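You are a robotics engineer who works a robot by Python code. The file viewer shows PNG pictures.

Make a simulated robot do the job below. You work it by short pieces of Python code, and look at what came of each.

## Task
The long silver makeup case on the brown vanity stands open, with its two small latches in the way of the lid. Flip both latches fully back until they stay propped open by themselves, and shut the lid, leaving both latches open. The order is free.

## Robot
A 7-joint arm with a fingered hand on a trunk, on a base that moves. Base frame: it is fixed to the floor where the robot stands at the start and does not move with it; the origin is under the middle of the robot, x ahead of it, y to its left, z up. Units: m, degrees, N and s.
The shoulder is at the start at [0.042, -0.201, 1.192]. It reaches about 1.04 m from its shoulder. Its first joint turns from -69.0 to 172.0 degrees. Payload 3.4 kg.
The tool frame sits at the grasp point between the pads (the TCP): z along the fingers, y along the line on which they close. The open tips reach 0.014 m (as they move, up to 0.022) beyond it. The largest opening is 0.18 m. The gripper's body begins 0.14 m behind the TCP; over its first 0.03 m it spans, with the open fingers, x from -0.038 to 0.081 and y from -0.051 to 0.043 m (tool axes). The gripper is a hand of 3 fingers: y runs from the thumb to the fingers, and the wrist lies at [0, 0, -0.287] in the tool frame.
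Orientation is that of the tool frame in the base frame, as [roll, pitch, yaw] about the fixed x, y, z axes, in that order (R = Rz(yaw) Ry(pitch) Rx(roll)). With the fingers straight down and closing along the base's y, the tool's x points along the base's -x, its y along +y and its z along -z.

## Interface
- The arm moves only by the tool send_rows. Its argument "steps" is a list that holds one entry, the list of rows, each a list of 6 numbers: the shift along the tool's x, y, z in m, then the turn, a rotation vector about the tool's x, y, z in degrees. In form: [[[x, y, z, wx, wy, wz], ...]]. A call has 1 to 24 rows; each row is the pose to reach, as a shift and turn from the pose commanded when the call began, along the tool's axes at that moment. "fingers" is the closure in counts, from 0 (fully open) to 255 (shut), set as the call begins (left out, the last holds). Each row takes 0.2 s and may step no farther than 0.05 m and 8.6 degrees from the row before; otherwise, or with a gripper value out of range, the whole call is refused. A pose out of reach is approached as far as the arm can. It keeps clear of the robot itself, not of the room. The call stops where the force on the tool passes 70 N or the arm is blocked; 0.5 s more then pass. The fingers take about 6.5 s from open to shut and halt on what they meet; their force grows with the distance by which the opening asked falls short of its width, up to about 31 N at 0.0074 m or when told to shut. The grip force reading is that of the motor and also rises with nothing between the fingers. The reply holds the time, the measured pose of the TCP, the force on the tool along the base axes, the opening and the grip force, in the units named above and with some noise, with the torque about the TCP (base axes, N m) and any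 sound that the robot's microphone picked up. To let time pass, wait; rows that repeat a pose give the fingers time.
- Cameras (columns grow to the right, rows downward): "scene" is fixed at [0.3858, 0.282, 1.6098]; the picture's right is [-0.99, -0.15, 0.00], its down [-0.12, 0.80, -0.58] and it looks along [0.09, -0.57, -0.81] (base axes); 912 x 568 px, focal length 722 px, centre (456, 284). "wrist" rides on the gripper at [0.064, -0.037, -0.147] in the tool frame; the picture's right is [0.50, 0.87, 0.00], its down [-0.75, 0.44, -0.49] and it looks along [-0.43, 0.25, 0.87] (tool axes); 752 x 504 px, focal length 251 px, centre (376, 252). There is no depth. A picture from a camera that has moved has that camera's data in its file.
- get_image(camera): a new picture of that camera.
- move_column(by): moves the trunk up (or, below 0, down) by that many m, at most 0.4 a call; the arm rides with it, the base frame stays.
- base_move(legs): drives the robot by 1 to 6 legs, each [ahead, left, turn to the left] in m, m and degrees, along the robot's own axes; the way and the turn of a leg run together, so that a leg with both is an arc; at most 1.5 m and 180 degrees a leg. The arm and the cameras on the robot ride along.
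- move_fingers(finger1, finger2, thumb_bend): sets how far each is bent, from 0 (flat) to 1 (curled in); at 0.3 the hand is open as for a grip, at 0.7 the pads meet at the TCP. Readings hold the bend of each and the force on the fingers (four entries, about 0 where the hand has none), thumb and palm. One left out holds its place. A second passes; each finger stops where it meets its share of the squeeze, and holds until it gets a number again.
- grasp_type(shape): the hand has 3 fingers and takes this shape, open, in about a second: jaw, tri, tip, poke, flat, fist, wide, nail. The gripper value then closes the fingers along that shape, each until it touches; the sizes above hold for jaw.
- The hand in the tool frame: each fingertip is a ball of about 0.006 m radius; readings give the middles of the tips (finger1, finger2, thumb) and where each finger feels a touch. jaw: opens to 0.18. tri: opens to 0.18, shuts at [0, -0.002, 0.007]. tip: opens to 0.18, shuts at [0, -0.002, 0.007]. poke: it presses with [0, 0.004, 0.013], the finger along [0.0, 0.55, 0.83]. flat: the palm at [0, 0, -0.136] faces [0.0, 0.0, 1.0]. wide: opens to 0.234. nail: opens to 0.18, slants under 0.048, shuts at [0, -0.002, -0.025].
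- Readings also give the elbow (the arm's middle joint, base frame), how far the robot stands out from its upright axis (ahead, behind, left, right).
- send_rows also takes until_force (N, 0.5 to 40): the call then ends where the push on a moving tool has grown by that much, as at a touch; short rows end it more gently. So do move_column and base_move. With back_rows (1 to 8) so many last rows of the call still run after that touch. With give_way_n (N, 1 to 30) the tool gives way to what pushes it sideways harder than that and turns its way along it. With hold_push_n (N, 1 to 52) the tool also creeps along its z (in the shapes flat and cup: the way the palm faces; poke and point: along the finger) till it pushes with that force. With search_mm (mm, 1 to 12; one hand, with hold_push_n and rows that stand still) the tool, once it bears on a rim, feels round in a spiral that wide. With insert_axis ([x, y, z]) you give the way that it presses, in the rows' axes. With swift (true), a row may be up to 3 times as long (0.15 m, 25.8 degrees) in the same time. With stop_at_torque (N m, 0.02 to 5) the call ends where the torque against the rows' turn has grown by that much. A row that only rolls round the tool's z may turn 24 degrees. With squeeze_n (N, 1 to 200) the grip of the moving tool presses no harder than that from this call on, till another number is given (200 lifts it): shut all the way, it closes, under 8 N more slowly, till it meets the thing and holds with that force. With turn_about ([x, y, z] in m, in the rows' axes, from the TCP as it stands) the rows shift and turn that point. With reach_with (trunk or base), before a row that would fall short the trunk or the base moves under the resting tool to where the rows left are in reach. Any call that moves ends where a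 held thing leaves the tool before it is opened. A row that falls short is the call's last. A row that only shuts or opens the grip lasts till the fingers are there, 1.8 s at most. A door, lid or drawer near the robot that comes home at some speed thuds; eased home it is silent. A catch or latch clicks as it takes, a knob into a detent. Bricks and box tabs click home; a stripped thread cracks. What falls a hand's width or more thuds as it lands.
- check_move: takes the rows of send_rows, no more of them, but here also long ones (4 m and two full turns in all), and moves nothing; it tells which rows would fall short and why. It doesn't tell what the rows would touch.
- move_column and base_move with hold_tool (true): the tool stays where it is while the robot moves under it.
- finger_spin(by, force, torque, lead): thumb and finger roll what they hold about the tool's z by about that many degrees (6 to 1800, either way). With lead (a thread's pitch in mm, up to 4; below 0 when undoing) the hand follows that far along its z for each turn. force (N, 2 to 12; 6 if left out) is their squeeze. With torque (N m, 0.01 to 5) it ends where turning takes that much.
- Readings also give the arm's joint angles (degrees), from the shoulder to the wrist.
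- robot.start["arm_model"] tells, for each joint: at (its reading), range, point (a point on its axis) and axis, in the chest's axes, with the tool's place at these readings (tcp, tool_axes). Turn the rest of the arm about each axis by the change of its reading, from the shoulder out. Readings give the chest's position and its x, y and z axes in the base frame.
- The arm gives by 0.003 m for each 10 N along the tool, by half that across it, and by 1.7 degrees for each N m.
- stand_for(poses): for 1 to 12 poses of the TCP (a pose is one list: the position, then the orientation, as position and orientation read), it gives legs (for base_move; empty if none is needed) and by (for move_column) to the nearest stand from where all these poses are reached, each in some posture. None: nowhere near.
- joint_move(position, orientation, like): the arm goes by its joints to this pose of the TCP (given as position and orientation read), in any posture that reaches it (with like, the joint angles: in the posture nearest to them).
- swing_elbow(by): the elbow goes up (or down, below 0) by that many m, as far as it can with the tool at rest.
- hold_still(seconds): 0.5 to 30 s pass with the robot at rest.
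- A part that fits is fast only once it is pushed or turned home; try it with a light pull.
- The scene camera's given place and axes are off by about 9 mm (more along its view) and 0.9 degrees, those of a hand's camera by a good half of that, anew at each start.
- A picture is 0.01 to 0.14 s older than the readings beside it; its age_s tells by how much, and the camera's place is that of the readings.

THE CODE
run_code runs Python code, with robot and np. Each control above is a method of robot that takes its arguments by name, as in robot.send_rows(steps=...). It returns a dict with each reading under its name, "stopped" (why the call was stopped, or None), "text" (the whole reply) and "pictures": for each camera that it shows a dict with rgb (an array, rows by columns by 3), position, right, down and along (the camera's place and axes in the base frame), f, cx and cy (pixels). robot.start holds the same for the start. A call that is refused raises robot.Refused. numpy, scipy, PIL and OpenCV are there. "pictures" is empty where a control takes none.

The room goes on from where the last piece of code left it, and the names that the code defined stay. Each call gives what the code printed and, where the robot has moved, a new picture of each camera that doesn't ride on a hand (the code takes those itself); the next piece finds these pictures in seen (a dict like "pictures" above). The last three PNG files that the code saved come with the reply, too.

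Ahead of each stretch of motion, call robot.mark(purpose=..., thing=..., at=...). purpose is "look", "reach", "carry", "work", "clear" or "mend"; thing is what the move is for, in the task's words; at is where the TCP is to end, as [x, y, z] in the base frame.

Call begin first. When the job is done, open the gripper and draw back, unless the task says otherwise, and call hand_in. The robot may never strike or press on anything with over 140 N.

Request:
begin()

```text
The code runs in /workdir/runs/start0.
time: 0.0
position: [0.3854, -0.356, 1.1118]
orientation: [180.0, -0.2, 179.9]
force: [-0.2, -0.4, -0.5]
torque: [0.02, 0.01, 0.0]
grip_width: 0.1799
grasp_force: 0.1
shape: jaw
bend: [0.3, 0.3, 0.3]
finger forces: [0.1, 0.1, 0.0, 0.0, 0.0, 0.0]
fingertips: [[0.083, 0.0474, 0.0063], [-0.0829, 0.0483, 0.0067], [0.0007, -0.0963, 0.0075]]
joint angles: [3.9, 120.1, 12.0, 111.1, -58.2, 89.2, 114.2]
elbow: [0.074, -0.5313, 1.3915]
trunk travel left (down, up): [-0.299, 0.243]
robot x, y, heading: [-0.0, 0.0003, -0.0]
stands out: [0.477, 0.255, 0.235, 0.622]
chest position: [0.0243, -0.0068, 1.1936]
chest axes: [[0.9972, 0.0004, -0.0744], [0.0, 1.0, 0.0055], [0.0744, -0.0055, 0.9972]]
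at 0 s; pictures: scene
```

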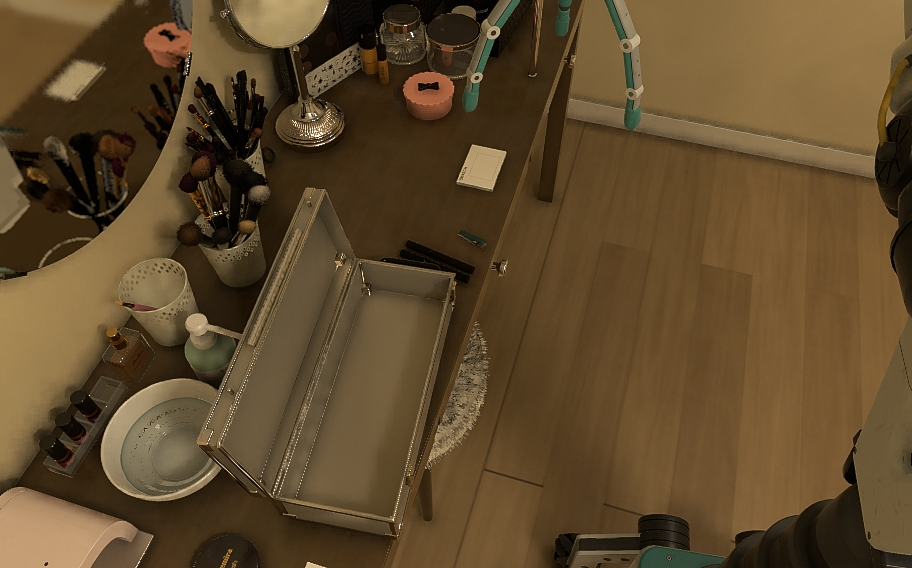

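```python
from PIL import Image
import cv2
print(robot.start.keys())
print(robot.start['arm_model'])
s=robot.get_image(camera='scene')
print(s.keys())
P=s['pictures']['scene']
print({k:v for k,v in P.items() if k!='rgb'})
S0=P
im=Image.fromarray(P['rgb'])
im.crop((180,170,520,568)).resize((340*3,398*3),Image.LANCZOS).save('a.png')
w=robot.get_image(camera='wrist')
W0=w['pictures']['wrist']
print({k:v for k,v in W0.items() if k!='rgb'})
Image.fromarray(W0['rgb']).resize((1504,1008),Image.LANCZOS).save('b.png')
```

```text
dict_keys(['stopped', 'text', 'time', 'position', 'orientation', 'force', 'torque', 'grip_width', 'grasp_force', 'shape', 'bend', 'finger forces', 'fingertips', 'joint angles', 'elbow', 'trunk travel left (down, up)', 'robot x, y, heading', 'stands out', 'chest position', 'chest axes', 'pictures', 'arm_model'])
{'at': [3.92, 120.07, 12.05, 111.07, -58.19, 89.18, 114.21], 'range': [[-66.0, 170.0], [-23.0, 147.0], [-147.0, 147.0], [2.0, 144.0], [-164.0, 164.0], [-115.0, 115.0], [-172.0, 172.0]], 'point': [[0.0176, -0.1195, 0.0011], [0.0176, -0.1944, 0.0015], [0.0135, -0.294, 0.0598], [0.0348, -0.523, 0.2036], [0.1484, -0.5012, 0.2273], [0.3415, -0.3419, 0.2369], [0.3457, -0.3425, 0.182]], 'axis': [[-0.0004, -1.0, 0.0055], [-0.9975, 0.0, -0.0703], [-0.0356, -0.8627, 0.5045], [-0.2675, 0.4946, 0.8269], [0.9113, 0.4087, 0.0504], [-0.407, 0.9126, -0.04], [0.0754, -0.0101, -0.9971]], 'slides': [False, False, False, False, False, False, False], 'tcp': [0.3632, -0.3448, -0.0495], 'tool_axes': [[-0.9972, 0.0013, -0.0754], [0.0021, 0.9999, -0.01], [0.0754, -0.0101, -0.9971]]}
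dict_keys(['stopped', 'text', 'taken', 'pictures'])
{'position': array([0.3858, 0.282 , 1.6098]), 'right': array([-0.9881, -0.1535,  0.    ]), 'down': array([-0.125 ,  0.8047, -0.5803]), 'along': array([ 0.0891, -0.5734, -0.8144]), 'f': 721.8, 'cx': 456.0, 'cy': 284.0, 'age_s': 0.133}
{'position': array([ 0.3207, -0.3939,  1.2577]), 'right': array([-0.4994,  0.8664,  0.0016]), 'down': array([0.7543, 0.4338, 0.4928]), 'along': array([ 0.4263,  0.2473, -0.8702]), 'f': 250.7, 'cx': 376.0, 'cy': 252.0, 'age_s': 0.109}
at 0 s; pictures: a.png, b.png
```

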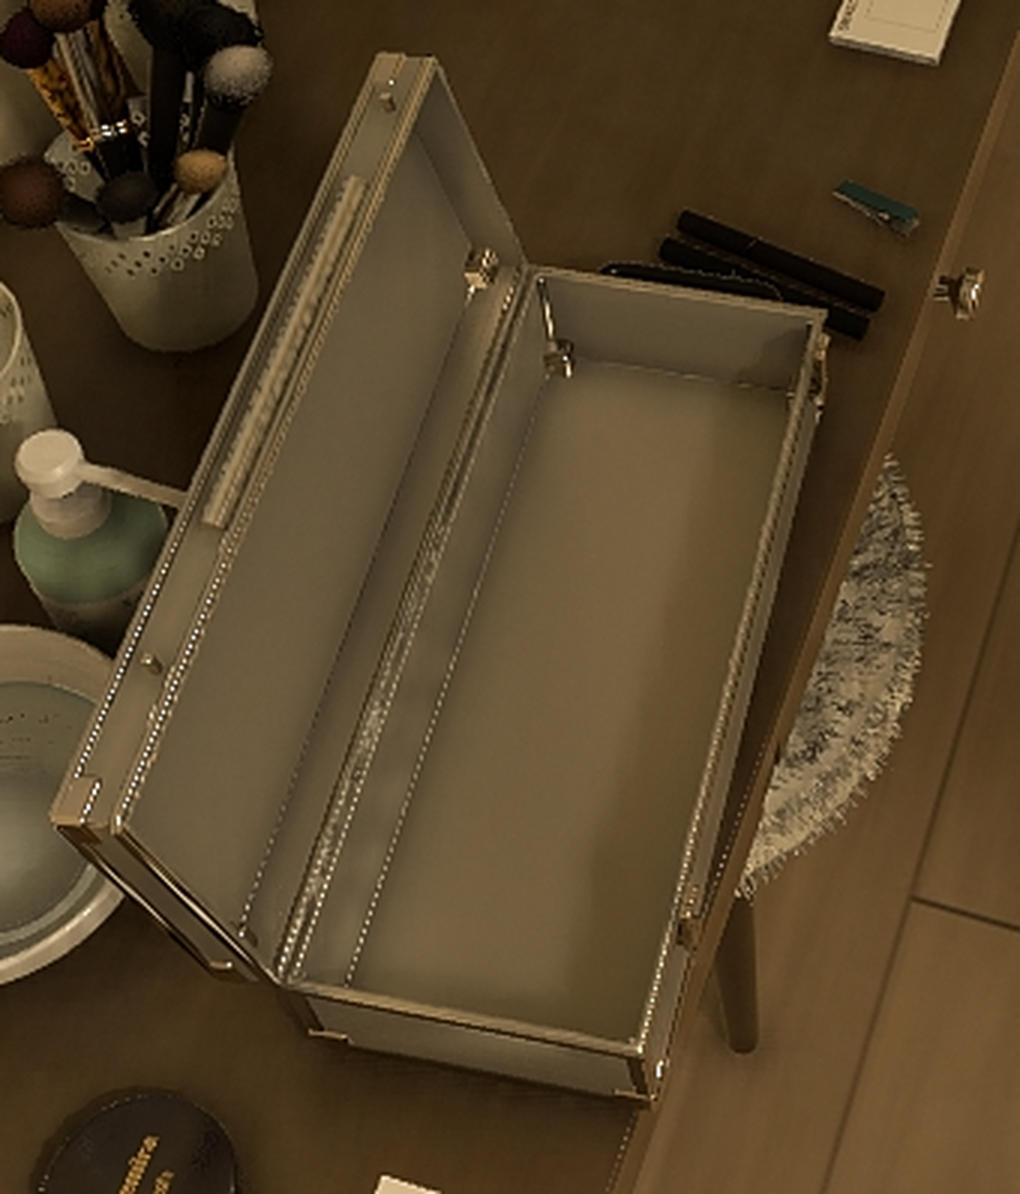

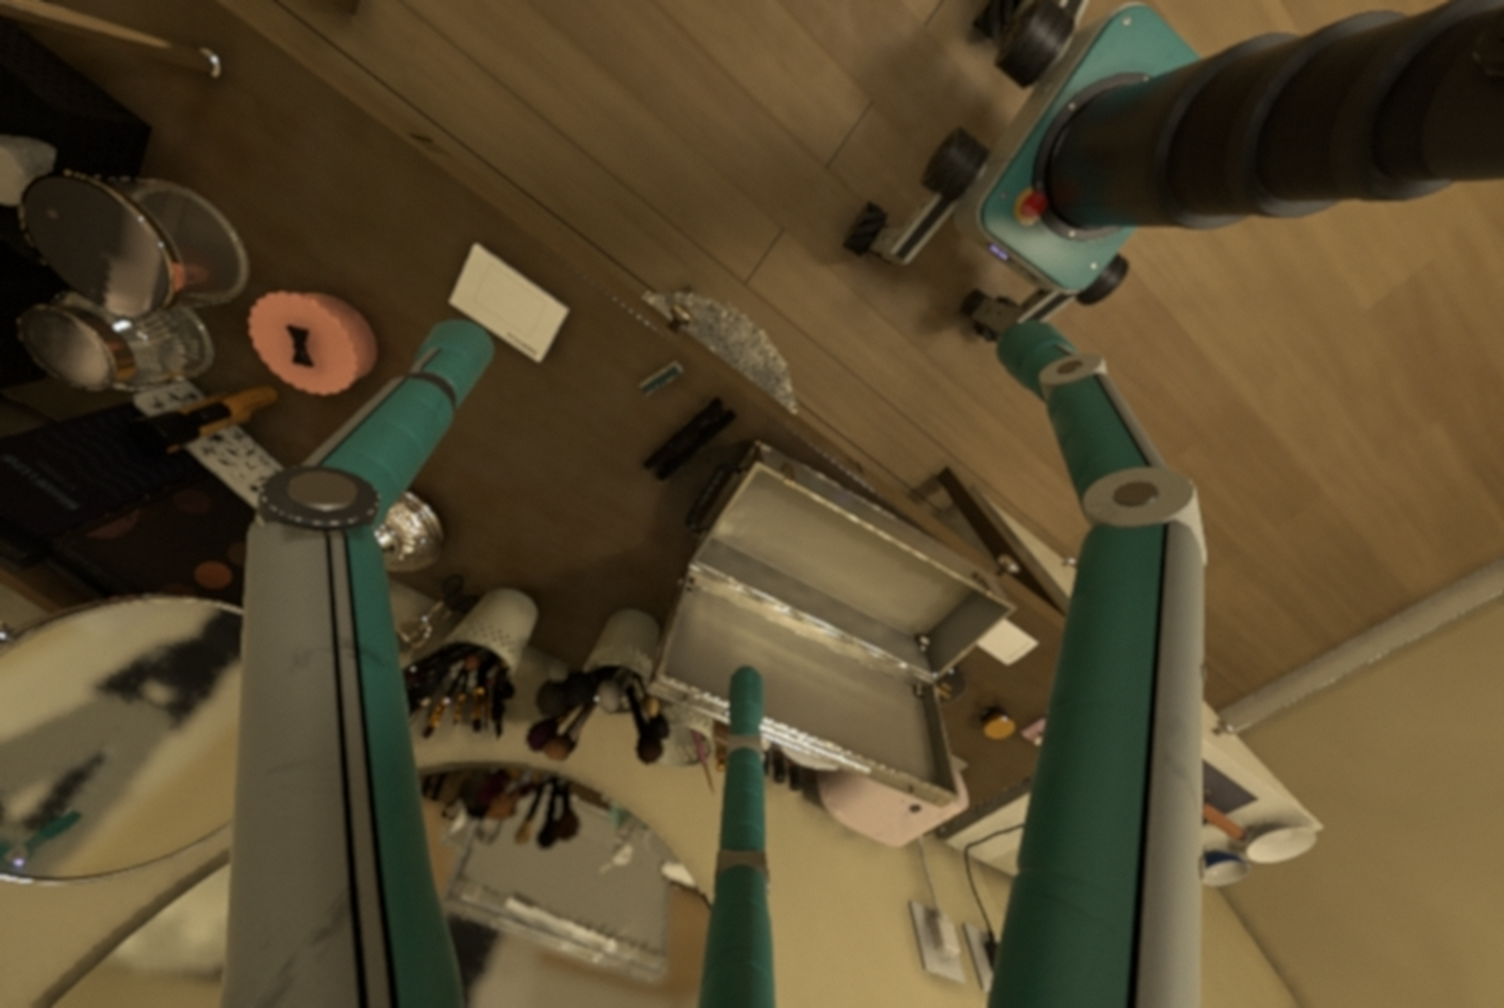

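```python
from scipy.spatial.transform import Rotation as Rot
np.set_printoptions(precision=4,suppress=True)
def ray(P,u,v):
    d=np.array(P['along'])+np.array(P['right'])*(u-P['cx'])/P['f']+np.array(P['down'])*(v-P['cy'])/P['f']
    return np.array(P['position']),d/np.linalg.norm(d)
def tri(*obs):
    A=np.zeros((3,3));b=np.zeros(3);rs=[]
    for P,u,v in obs:
        o,d=ray(P,u,v);M=np.eye(3)-np.outer(d,d);A+=M;b+=M@o;rs.append((o,M))
    x=np.linalg.solve(A,b)
    return x,[round(float(np.linalg.norm(M@(x-o))),4) for o,M in rs]
def proj(P,x):
    d=np.array(x)-P['position'];z=d@P['along']
    return np.array([P['cx']+P['f']*(d@P['right'])/z,P['cy']+P['f']*(d@P['down'])/z])
def onz(P,u,v,z):
    o,d=ray(P,u,v);return o+d*(z-o[2])/d[2]
pts={'F-':((455,274.3),(378.5,231)),'F+':((394.3,520),(506.5,304)),'B-':((356,258.3),(346,281.5)),'B+':((275,497.3),(467.5,341)),
'L-':((325.3,189.3),(327.5,340)),'L+':((220,445),(477.5,397.5)),'card1':((507,151),(238.5,121.5)),'card2':((492,190),(284,155.5)),'card3':((457,183),(270,180.5)),'card4':((473,144.5),(225,151)),'knob':((501,267),(339,158))}
for k,(a,b) in pts.items(): print(k,*tri((S0,*a),(W0,*b)))
def crop(P,box,sc,name=None,gain=1.0):
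    a=np.clip(P['rgb'].astype(float)*gain,0,255).astype(np.uint8)
    im=Image.fromarray(a).crop(box).resize(((box[2]-box[0])*sc,(box[3]-box[1])*sc),Image.BICUBIC)
    if name: im.save(name)
    return im
def avg(cam,n=8):
    Ps=[robot.get_image(camera=cam)['pictures'][cam] for _ in range(n)]
    P=dict(Ps[-1]);P['rgb']=np.mean([p['rgb'].astype(float) for p in Ps],0).round().astype(np.uint8)
    for k in('position','right','down','along'):P[k]=np.mean([p[k] for p in Ps],0)
    return P
S0=avg('scene');W0=avg('wrist')
a=crop(S0,(430,260,480,330),12,gain=1.6);b=crop(S0,(385,445,435,515),12,gain=1.6)
c=Image.new('RGB',(1200,840));c.paste(a,(0,0));c.paste(b,(600,0));c.save('a.png')
crop(W0,(310,200,530,420),5,'b.png',1.4)
```

```text
F- [ 0.4824 -0.2886  0.8266] [0.0075, 0.0075]
F+ [0.4954 0.0487 0.8271] [0.0063, 0.0063]
B- [ 0.6163 -0.2907  0.8318] [0.005, 0.005]
B+ [0.628  0.0454 0.832 ] [0.0056, 0.0056]
L- [ 0.6415 -0.2948  0.9643] [0.0077, 0.0077]
L+ [0.6558 0.0422 0.9572] [0.0042, 0.0042]
card1 [ 0.4428 -0.5823  0.7803] [0.0082, 0.0082]
card2 [ 0.4574 -0.4991  0.7741] [0.0089, 0.0089]
card3 [ 0.5135 -0.5061  0.7746] [0.0087, 0.0087]
card4 [ 0.4997 -0.5886  0.7825] [0.009, 0.009]
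knob [ 0.4294 -0.4152  0.6868] [0.0089, 0.0089]
at 0 s; pictures: a.png, b.png
```

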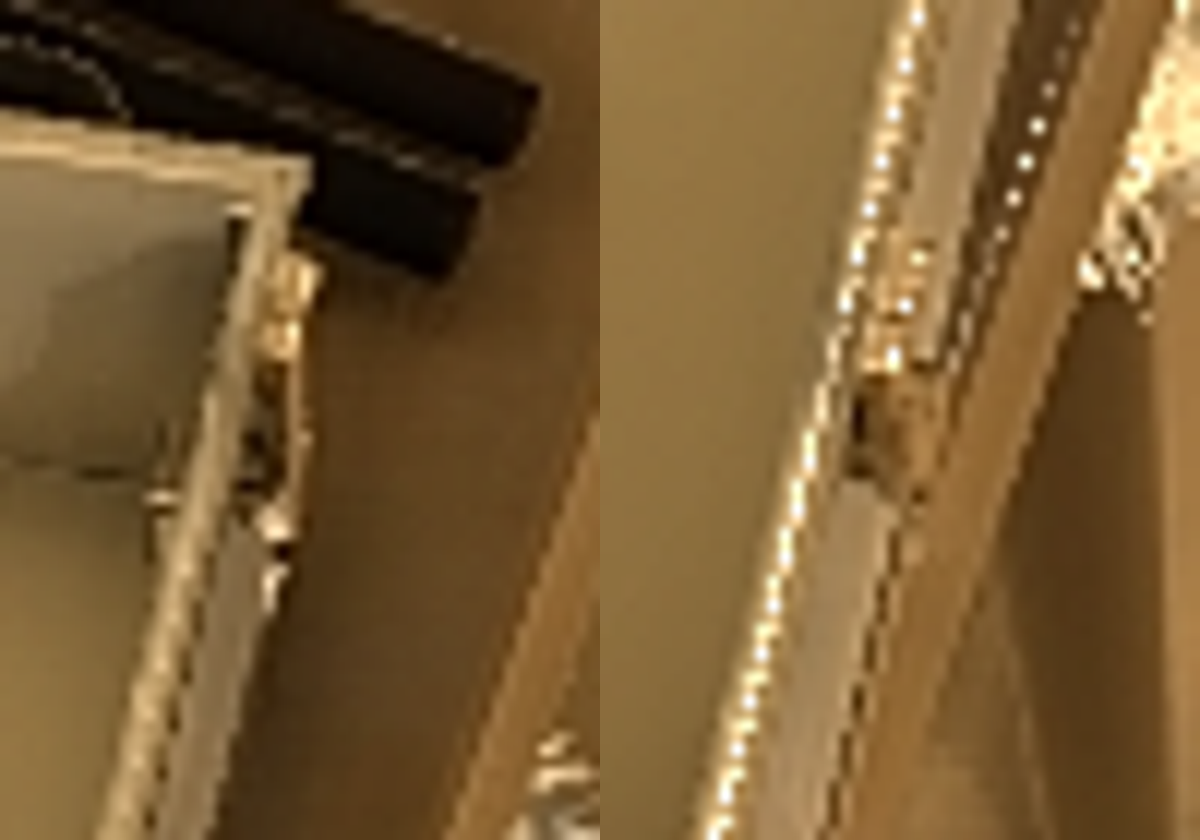

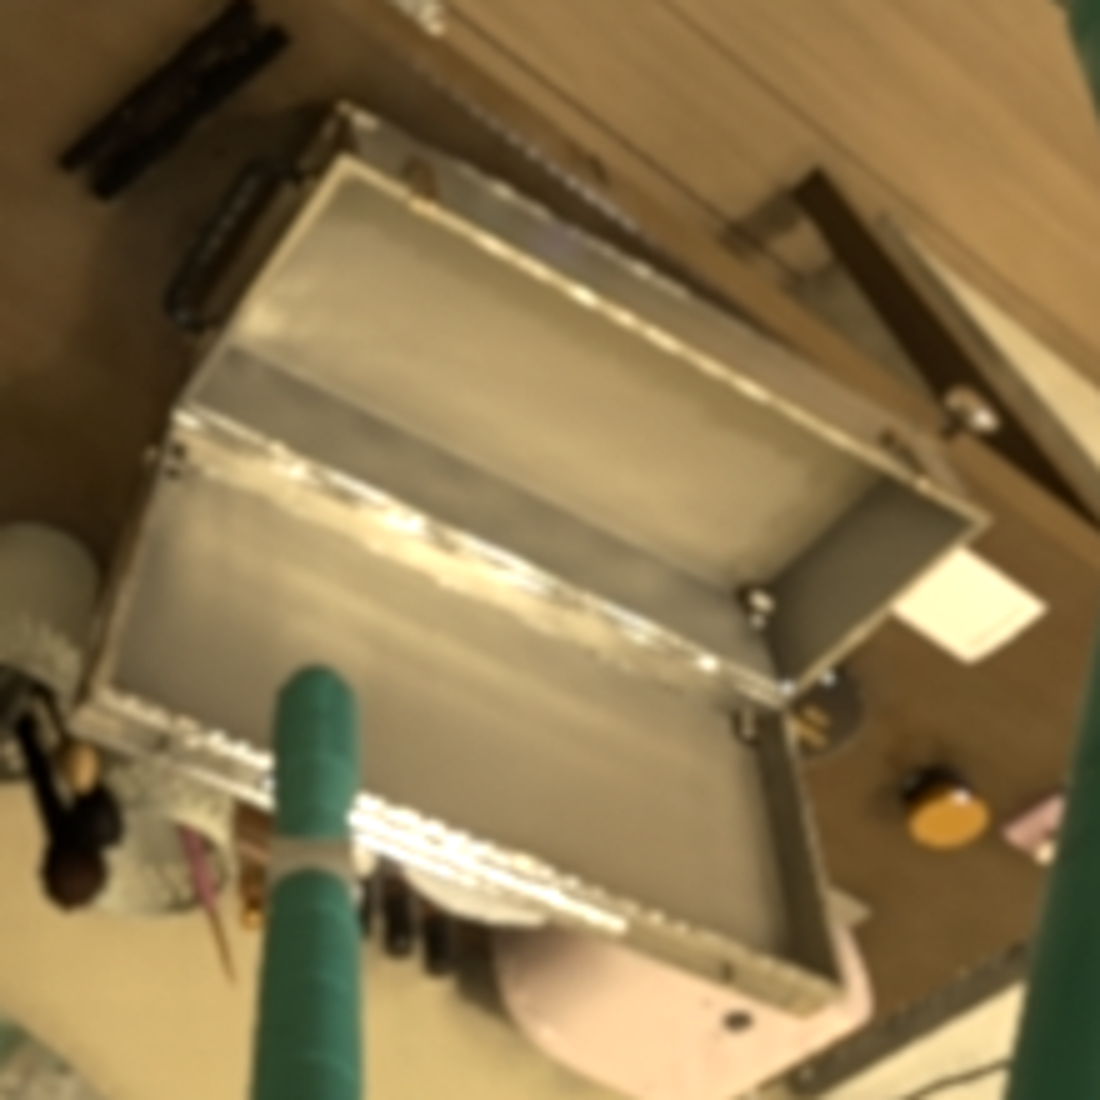

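```python
def Rm(o): return Rot.from_euler('xyz',o,degrees=True)
cmd={'p':np.array(robot.start['position'],float),'R':Rm(robot.start['orientation'])}
last=robot.start
def show(r,keys=('time','position','orientation','force','torque','finger forces','joint angles','elbow')):
    print('stopped:',r['stopped'],{k:r[k] for k in keys if k in r})
    for l in r['text'].split('\n'):
        if any(w in l.lower() for w in('sound','click','thud','heard','short','touch')): print('  >>',l)
def mkrows(poses):
    rows=[]
    for p,R in poses:
        rows.append([float(v) for v in list(cmd['R'].inv().apply(np.array(p)-cmd['p']))+list((cmd['R'].inv()*R).as_rotvec(degrees=True))])
    return rows
def send(poses,quiet=False,**kw):
    global last
    r=robot.send_rows(steps=[mkrows(poses)],**kw);last=r
    if r['stopped'] or np.linalg.norm(np.array(r['position'])-poses[-1][0])>0.01:
        cmd['p']=np.array(r['position'],float);cmd['R']=Rm(r['orientation']);print('resync')
    else:
        cmd['p']=np.array(poses[-1][0],float);cmd['R']=poses[-1][1]
    if not quiet: show(r)
    return r
def line(p,R=None,n=None,v=0.025,w=5):
    R=cmd['R'] if R is None else R
    p=np.array(p,float);rv=(cmd['R'].inv()*R).as_rotvec()
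    if n is None: n=int(min(24,max(2,np.ceil(np.linalg.norm(p-cmd['p'])/v),np.ceil(np.degrees(np.linalg.norm(rv))/w))))
    out=[]
    for i in range(1,n+1):
        s=i/n;s=3*s*s-2*s**3
        out.append((cmd['p']+(p-cmd['p'])*s,cmd['R']*Rot.from_rotvec(rv*s)))
    return out
R0=Rm([180,0,180])
tgt=[0.44,-0.285,0.94]
print(robot.check_move(steps=[mkrows([(np.array(tgt),R0),(np.array([0.49,-0.25,0.84]),R0),(np.array([0.45,-0.25,0.79]),R0),(np.array([0.49,0.01,0.84]),R0),(np.array([0.45,0.01,0.79]),R0),(np.array([0.70,-0.12,0.97]),R0)])])['text'])
robot.mark(purpose='reach',thing='right latch of the makeup case',at=tgt)
r=robot.grasp_type(shape='poke');print(r['text'])
r=send(line(tgt,R0));print(r['text'])
W1=avg('wrist',6)
crop(W1,(0,0,752,504),2,'b.png',1.3)
```

```text
would fall short: row 4, 5, 6 (row 4: joint 1, 2 at its end (1 is at the shoulder); short by 0.113 m and 0.0 degrees; another posture of the arm reaches the last pose; with reach_with the robot looks for a place from which the rows are in reach)
fingertips at the last pose, as now bent (base frame): [[0.616, -0.072, 0.965], [0.782, -0.072, 0.965], [0.699, -0.216, 0.965]]
time: 1.6
position: [0.3853, -0.3564, 1.1116]
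orientation: [179.9, -0.2, 179.9]
force: [0.1, -0.5, 0.1]
torque: [0.01, 0.0, 0.01]
grip_width: 0.0001
grasp_force: 0.2
shape: poke
bend: [0.74, 0.74, 0.7]
finger forces: [0.0, 0.0, 0.1, 0.0, 0.0, 0.0]
fingertips: [[0.0122, 0.0063, -0.0405], [-0.0123, 0.0066, -0.0415], [-0.0009, 0.0073, 0.0068]]
joint angles: [3.9, 120.0, 12.0, 111.0, -58.2, 89.2, 114.1]
elbow: [0.0744, -0.5272, 1.3904]
trunk travel left (down, up): [-0.299, 0.243]
robot x, y, heading: [-0.0, 0.0003, -0.0]
stands out: [0.469, 0.255, 0.235, 0.623]
chest position: [0.0244, -0.0069, 1.1936]
chest axes: [[0.9972, 0.0004, -0.0744], [0.0, 1.0, 0.0055], [0.0744, -0.0055, 0.9972]]
stopped: None {'time': 4.6, 'position': [0.4393, -0.2826, 0.943], 'orientation': [180.0, 0.1, 179.9], 'force': [-0.4, 0.2, 1.3], 'torque': [-0.03, 0.02, -0.03], 'finger forces': [0.1, 0.0, 0.1, 0.0, 0.1, 0.0], 'joint angles': [-26.5, 130.2, 17.5, 114.9, -64.2, 60.2, 125.2], 'elbow': [0.1992, -0.4869, 1.3977]}
time: 4.6
position: [0.4393, -0.2826, 0.943]
orientation: [180.0, 0.1, 179.9]
force: [-0.4, 0.2, 1.3]
torque: [-0.03, 0.02, -0.03]
grip_width: 0.0001
grasp_force: 0.1
shape: poke
bend: [0.74, 0.74, 0.7]
finger forces: [0.1, 0.0, 0.1, 0.0, 0.1, 0.0]
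fingertips: [[0.0143, 0.0081, -0.0459], [-0.0139, 0.0082, -0.046], [-0.0003, 0.0002, 0.007]]
joint angles: [-26.5, 130.2, 17.5, 114.9, -64.2, 60.2, 125.2]
elbow: [0.1992, -0.4869, 1.3977]
joints allow a turn about the tool's z of: [60.0, -300.0]
trunk travel left (down, up): [-0.299, 0.243]
robot x, y, heading: [-0.0, 0.0003, -0.0]
stands out: [0.535, 0.255, 0.235, 0.582]
chest position: [0.0242, -0.0056, 1.1935]
chest axes: [[0.9972, 0.0004, -0.0749], [0.0, 1.0, 0.0049], [0.0749, -0.0049, 0.9972]]
at 5 s; pictures: scene, b.png
```

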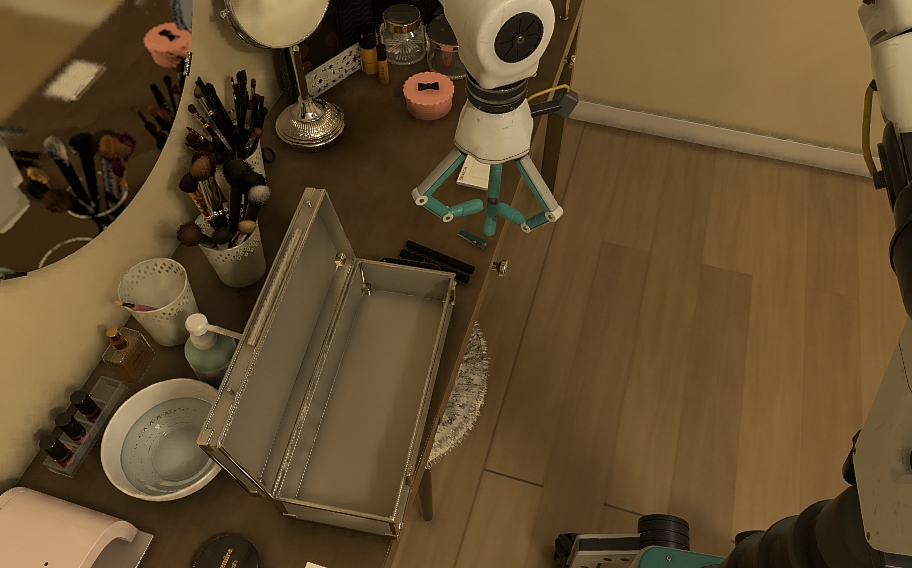

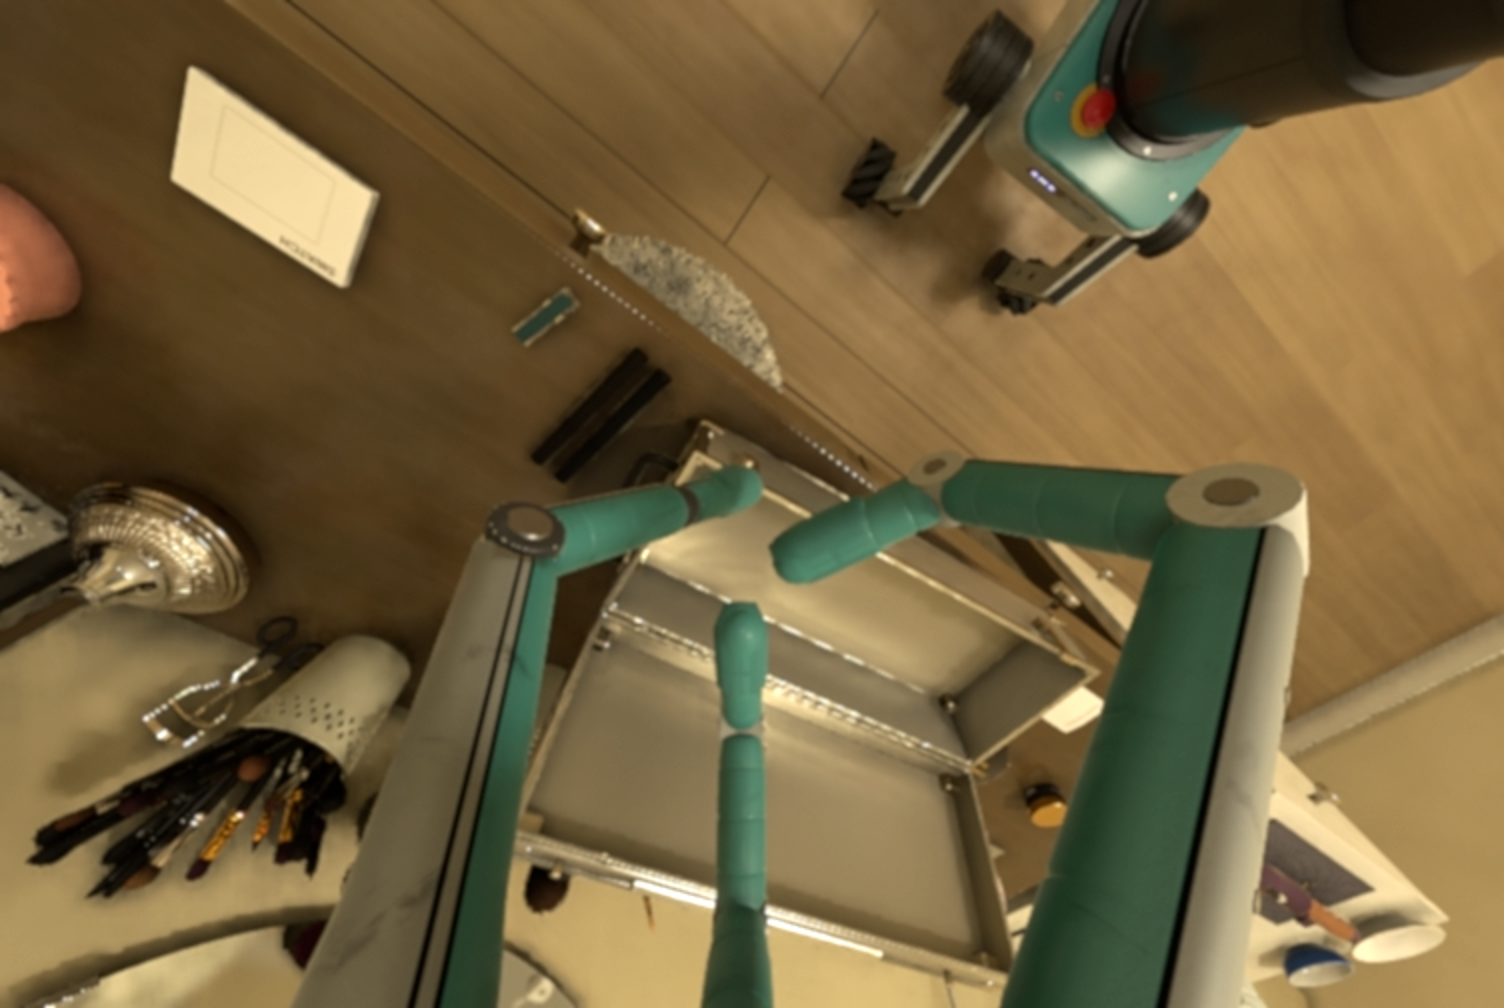

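```python
print({k:v for k,v in W1.items() if k!='rgb'})
crop(W1,(320,190,570,400),5,'b.png',1.3)
crop(W1,(500,280,570,350),14,'a.png',1.3)
def Rtool(tilt_fwd=0,tilt_left=0,yaw=0):
    # z tilted toward +x by tilt_fwd, toward +y by tilt_left, after yaw about vertical
    return Rot.from_euler('y',-tilt_fwd,degrees=True)*Rot.from_euler('x',tilt_left,degrees=True)*Rot.from_euler('z',yaw,degrees=True)*R0
for tf,tl,yw in [(0,0,0),(20,0,0),(40,0,0),(0,20,0),(20,20,0),(30,30,0),(20,33,180),(20,20,-90),(20,20,90)]:
    R=Rtool(tf,tl,yw)
    t=robot.check_move(steps=[mkrows([(np.array([0.49,-0.25,0.84]),R),(np.array([0.45,-0.25,0.79]),R),(np.array([0.49,0.01,0.84]),R),(np.array([0.45,0.01,0.79]),R),(np.array([0.70,-0.12,0.97]),R)])])['text']
    print(tf,tl,yw,R.apply([0,0,1]),t.split('\n')[0])
```

```text
{'position': array([ 0.3746, -0.3193,  1.0883]), 'right': array([-0.4982,  0.8671, -0.0004]), 'down': array([0.7541, 0.4334, 0.4935]), 'along': array([ 0.428 ,  0.2456, -0.8698]), 'f': 250.7, 'cx': 376.0, 'cy': 252.0, 'age_s': 0.111}
0 0 0 [ 0.  0. -1.] would fall short: row 3, 4, 5 (row 3: joint 1, 2 at its end (1 is at the shoulder); short by 0.111 m and 0.0 degrees; another posture of the arm reaches the last pose; with reach_with the robot looks for a place from which the rows are in reach)
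20 0 0 [ 0.342   0.     -0.9397] would fall short: row 3, 4, 5 (row 3: joint 1, 7 at its end (1 is at the shoulder); short by 0.201 m and 1.0 degrees; another posture of the arm reaches the last pose; with reach_with the robot looks for a place from which the rows are in reach)
40 0 0 [ 0.6428  0.     -0.766 ] would fall short: row 1, 2, 3, 4, 5 (row 1: joint 1, 7 at its end (1 is at the shoulder); short by 0.006 m and 2.0 degrees; another posture of the arm reaches the last pose; with reach_with the robot looks for a place from which the rows are in reach)
0 20 0 [ 0.      0.342  -0.9397] would fall short: row 3, 4, 5 (row 3: joint 1, 2 at its end (1 is at the shoulder); short by 0.018 m and 0.0 degrees; another posture of the arm reaches the last pose; with reach_with the robot looks for a place from which the rows are in reach)
20 20 0 [ 0.3214  0.342  -0.883 ] would fall short: row 3, 4, 5 (row 3: joint 1, 7 at its end (1 is at the shoulder); short by 0.057 m and 1.0 degrees; another posture of the arm reaches the last pose; with reach_with the robot looks for a place from which the rows are in reach)
30 30 0 [ 0.433  0.5   -0.75 ] would fall short: row 4 (row 4: joint 1, 2 at its end (1 is at the shoulder); short by 0.027 m and 0.0 degrees; another posture of the arm reaches the last pose; with reach_with the robot looks for a place from which the rows are in reach)
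20 33 180 [ 0.2868  0.5446 -0.7881] would fall short: row 3, 4, 5 (row 3: joint 1, 7 at its end (1 is at the shoulder); short by 0.134 m and 0.0 degrees; another posture of the arm reaches the last pose; with reach_with the robot looks for a place from which the rows are in reach)
20 20 -90 [ 0.3214  0.342  -0.883 ] would fall short: row 4 (row 4: joint 1, 2 at its end (1 is at the shoulder); short by 0.043 m and 0.0 degrees; another posture of the arm reaches the last pose; with reach_with the robot looks for a place from which the rows are in reach)
20 20 90 [ 0.3214  0.342  -0.883 ] would fall short: row 4 (row 4: joint 1, 2 at its end (1 is at the shoulder); short by 0.064 m and 0.0 degrees; another posture of the arm reaches the last pose; with reach_with the robot looks for a place from which the rows are in reach)
at 5 s; pictures: scene, b.png, a.png
```

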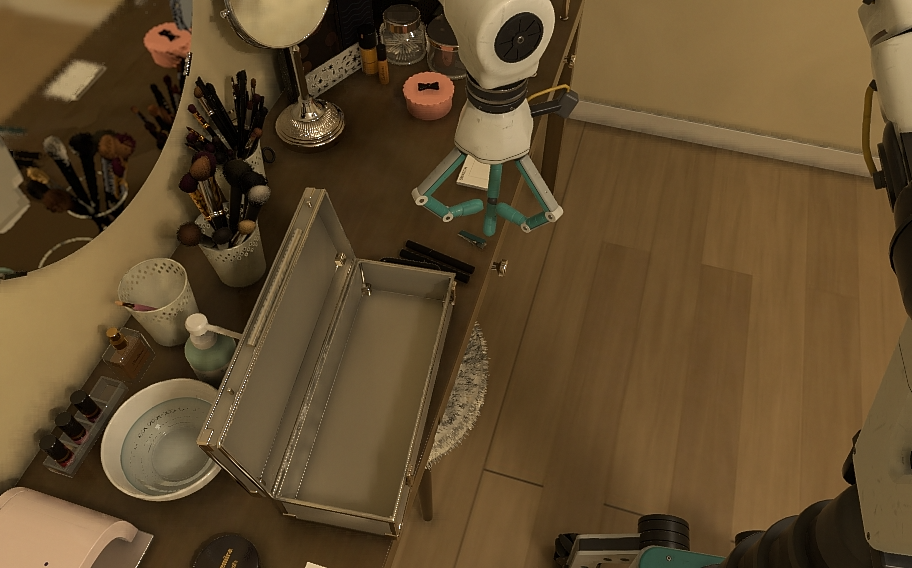

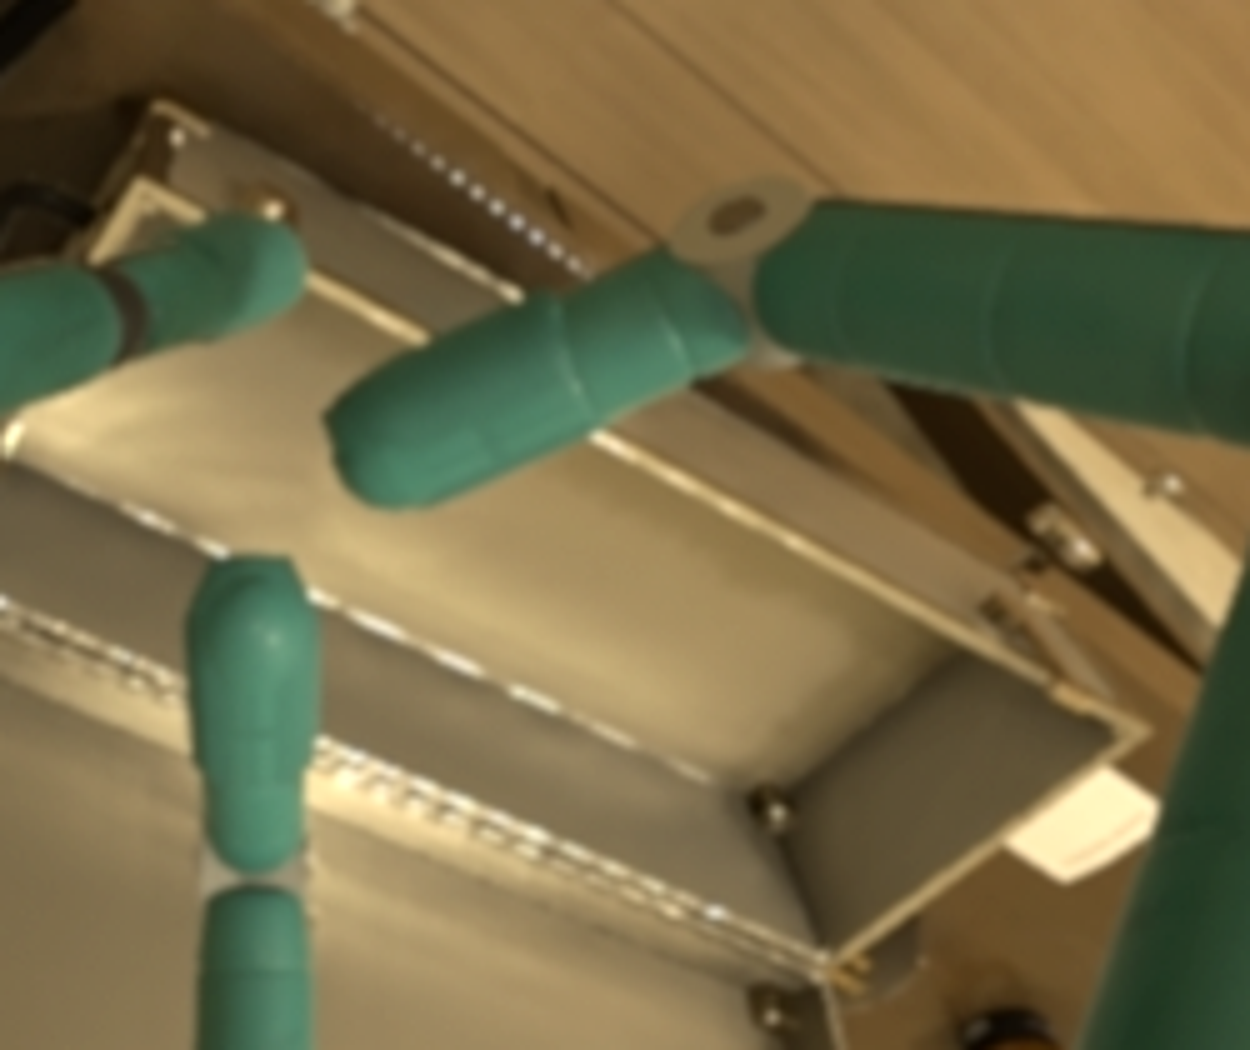

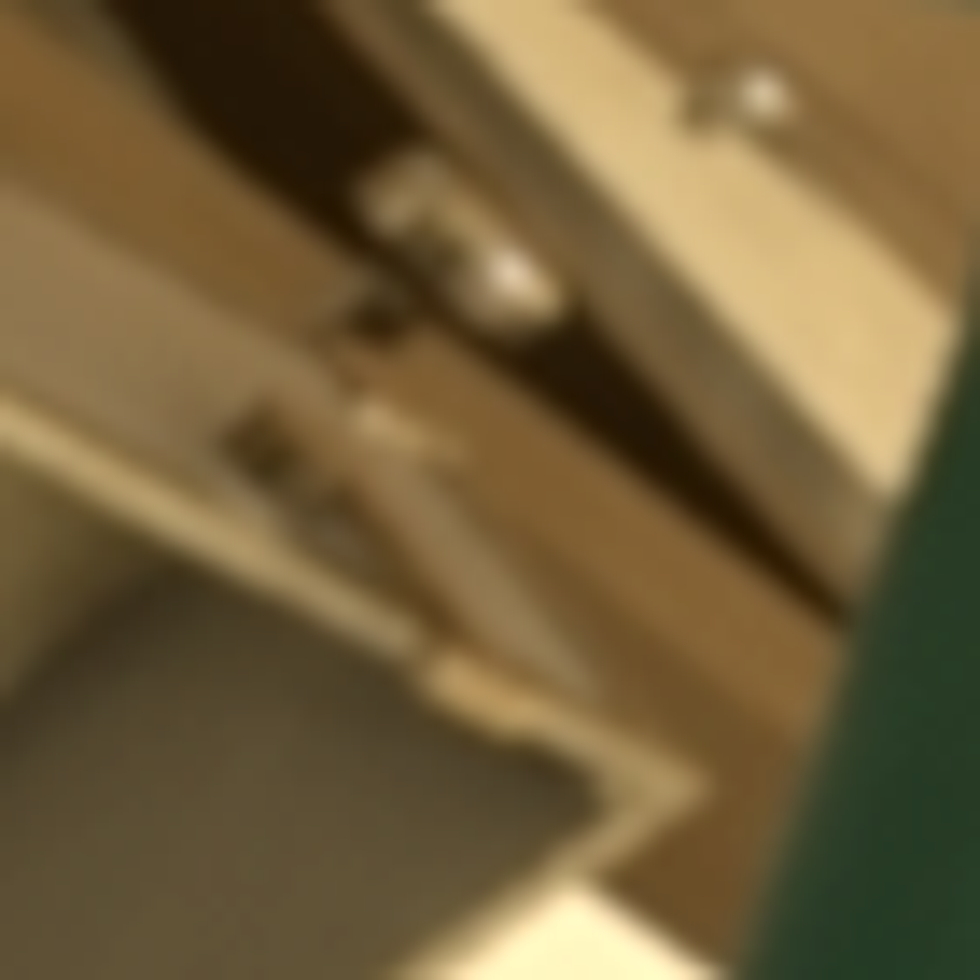

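```python
print(tri((W0,378.7,231),(W1,348.6,225.6)),tri((W0,508,304),(W1,550,335.4)))
print(tri((S0,454,283),(W0,394.5,241)),tri((S0,409.5,470),(W0,494.5,297),(W1,534,329.5)))
cpos=np.array([0.064,-0.037,-0.147])
Rw0=Rm(robot.start['orientation'])
cax={k:Rw0.inv().apply(W0[k]) for k in('right','down','along')};print(cax,Rw0.inv().apply(W0['position']-robot.start['position']))
def wcam(p,R):
    P={k:R.apply(v) for k,v in cax.items()};P['position']=np.array(p)+R.apply(cpos);P.update(f=250.7,cx=376,cy=252);return P
im=cv2.resize(W1['rgb'],None,fx=2,fy=2)
for i,(p,R) in enumerate([([0.44,-0.25,0.85],Rtool(20)),([0.485,-0.25,0.90],Rtool(20)),([0.49,-0.25,0.875],Rtool(20)),([0.45,-0.29,0.85],Rtool(20)),([0.44,-0.23,0.84],Rtool(20)),([0.495,-0.25,0.845],Rtool(20))]):
    P=wcam(p,R);a=proj(P,[0.478,-0.25,0.84])*2;b=proj(P,[0.478,-0.25,0.80])*2
    cv2.line(im,tuple(a.astype(int).tolist()),tuple(b.astype(int).tolist()),(255,0,0),2);cv2.putText(im,str(i),tuple(a.astype(int).tolist()),0,0.7,(255,255,255),2)
Image.fromarray(im).save('a.png')
```

```text
(array([ 0.4912, -0.2889,  0.8225]), [0.0003, 0.0003]) (array([0.5033, 0.0614, 0.8174]), [0.0009, 0.0009])
(array([ 0.478 , -0.2586,  0.8478]), [0.0063, 0.0063]) (array([ 0.4893, -0.0035,  0.8432]), [0.0078, 0.0042, 0.0036])
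{'right': array([0.5009, 0.8655, 0.0001]), 'down': array([-0.7518,  0.4351, -0.4954]), 'along': array([-0.4289,  0.248 ,  0.8687])} [ 0.0651 -0.038  -0.1457]
at 5 s; pictures: a.png
```

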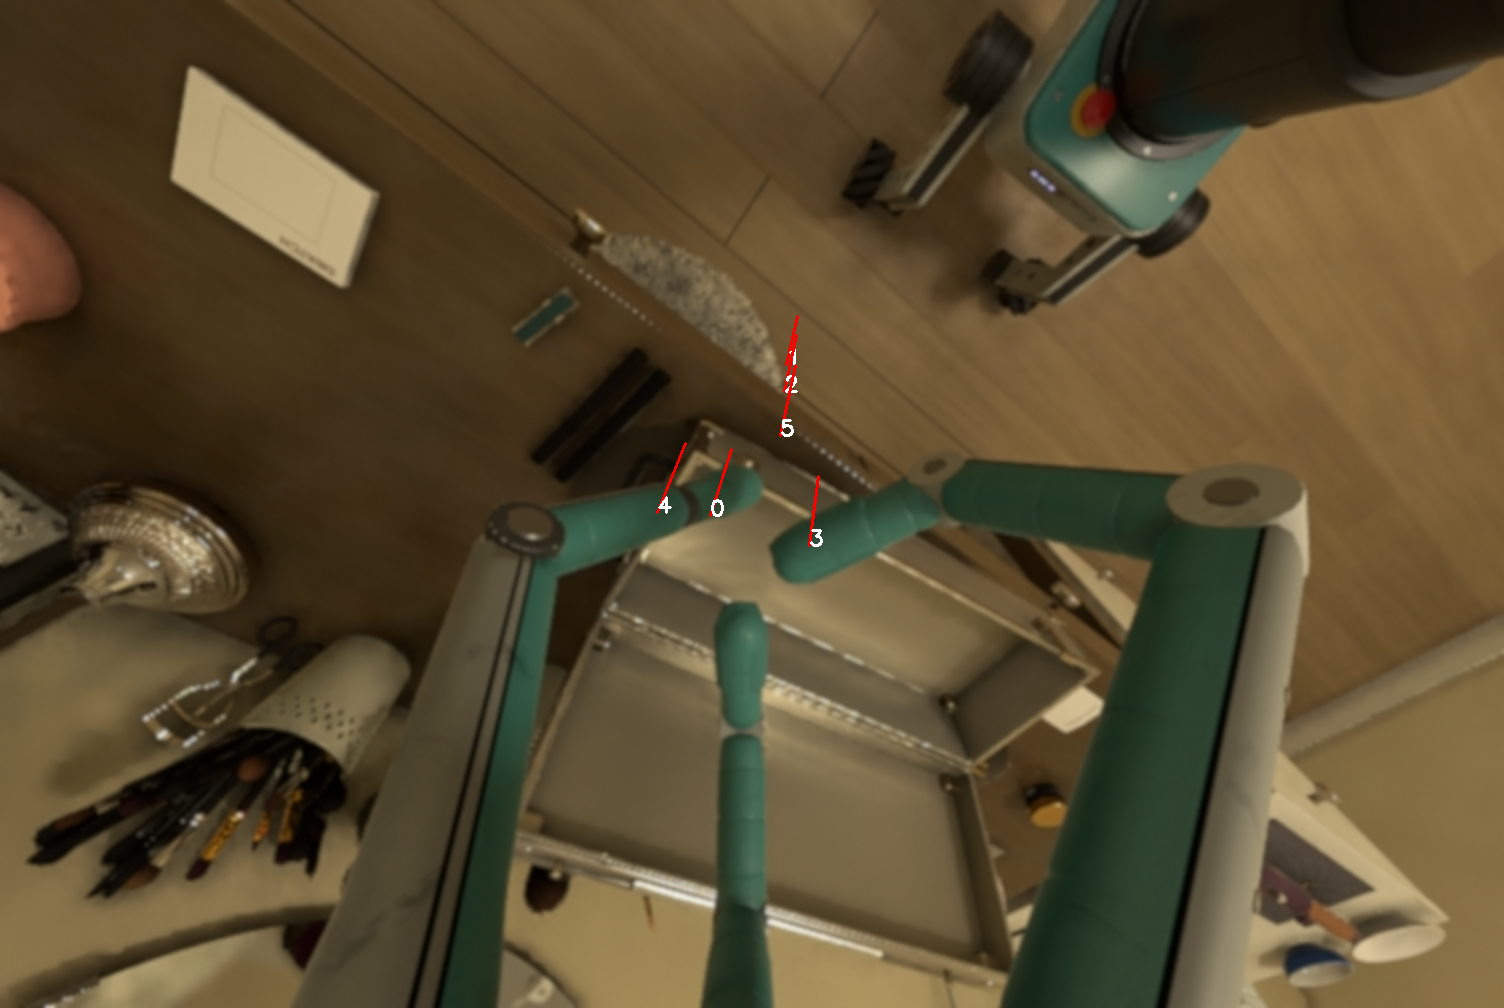

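```python
R1=Rtool(15)
tgt=[0.497,-0.255,0.882]
robot.mark(purpose='reach',thing='right latch of the makeup case',at=tgt)
S1=avg('scene',4)
r=send(line(tgt,R1,n=7));print(r['fingertips'])
W2=avg('wrist',8);S2=avg('scene',6)
print(W2['position'],wcam(tgt,R1)['position'])
crop(W2,(0,0,752,504),2,'b.png',1.3)
crop(W2,(330,140,450,260),9,'a.png',1.4)
```

```text
stopped: None {'time': 6.5, 'position': [0.4962, -0.2543, 0.8852], 'orientation': [179.7, 15.1, -179.8], 'force': [-0.8, 0.6, 0.4], 'torque': [0.01, -0.01, 0.0], 'finger forces': [0.0, 0.0, 0.1, 0.0, 0.0, 0.0], 'joint angles': [-35.6, 133.8, 20.7, 117.9, -84.9, 42.8, 144.4], 'elbow': [0.2401, -0.471, 1.3832]}
[[0.0143, 0.0081, -0.0459], [-0.0139, 0.0082, -0.046], [-0.0003, 0.0002, 0.007]]
[ 0.3958 -0.2942  1.008 ] [ 0.3971 -0.292   1.0074]
at 7 s; pictures: scene, b.png, a.png
```

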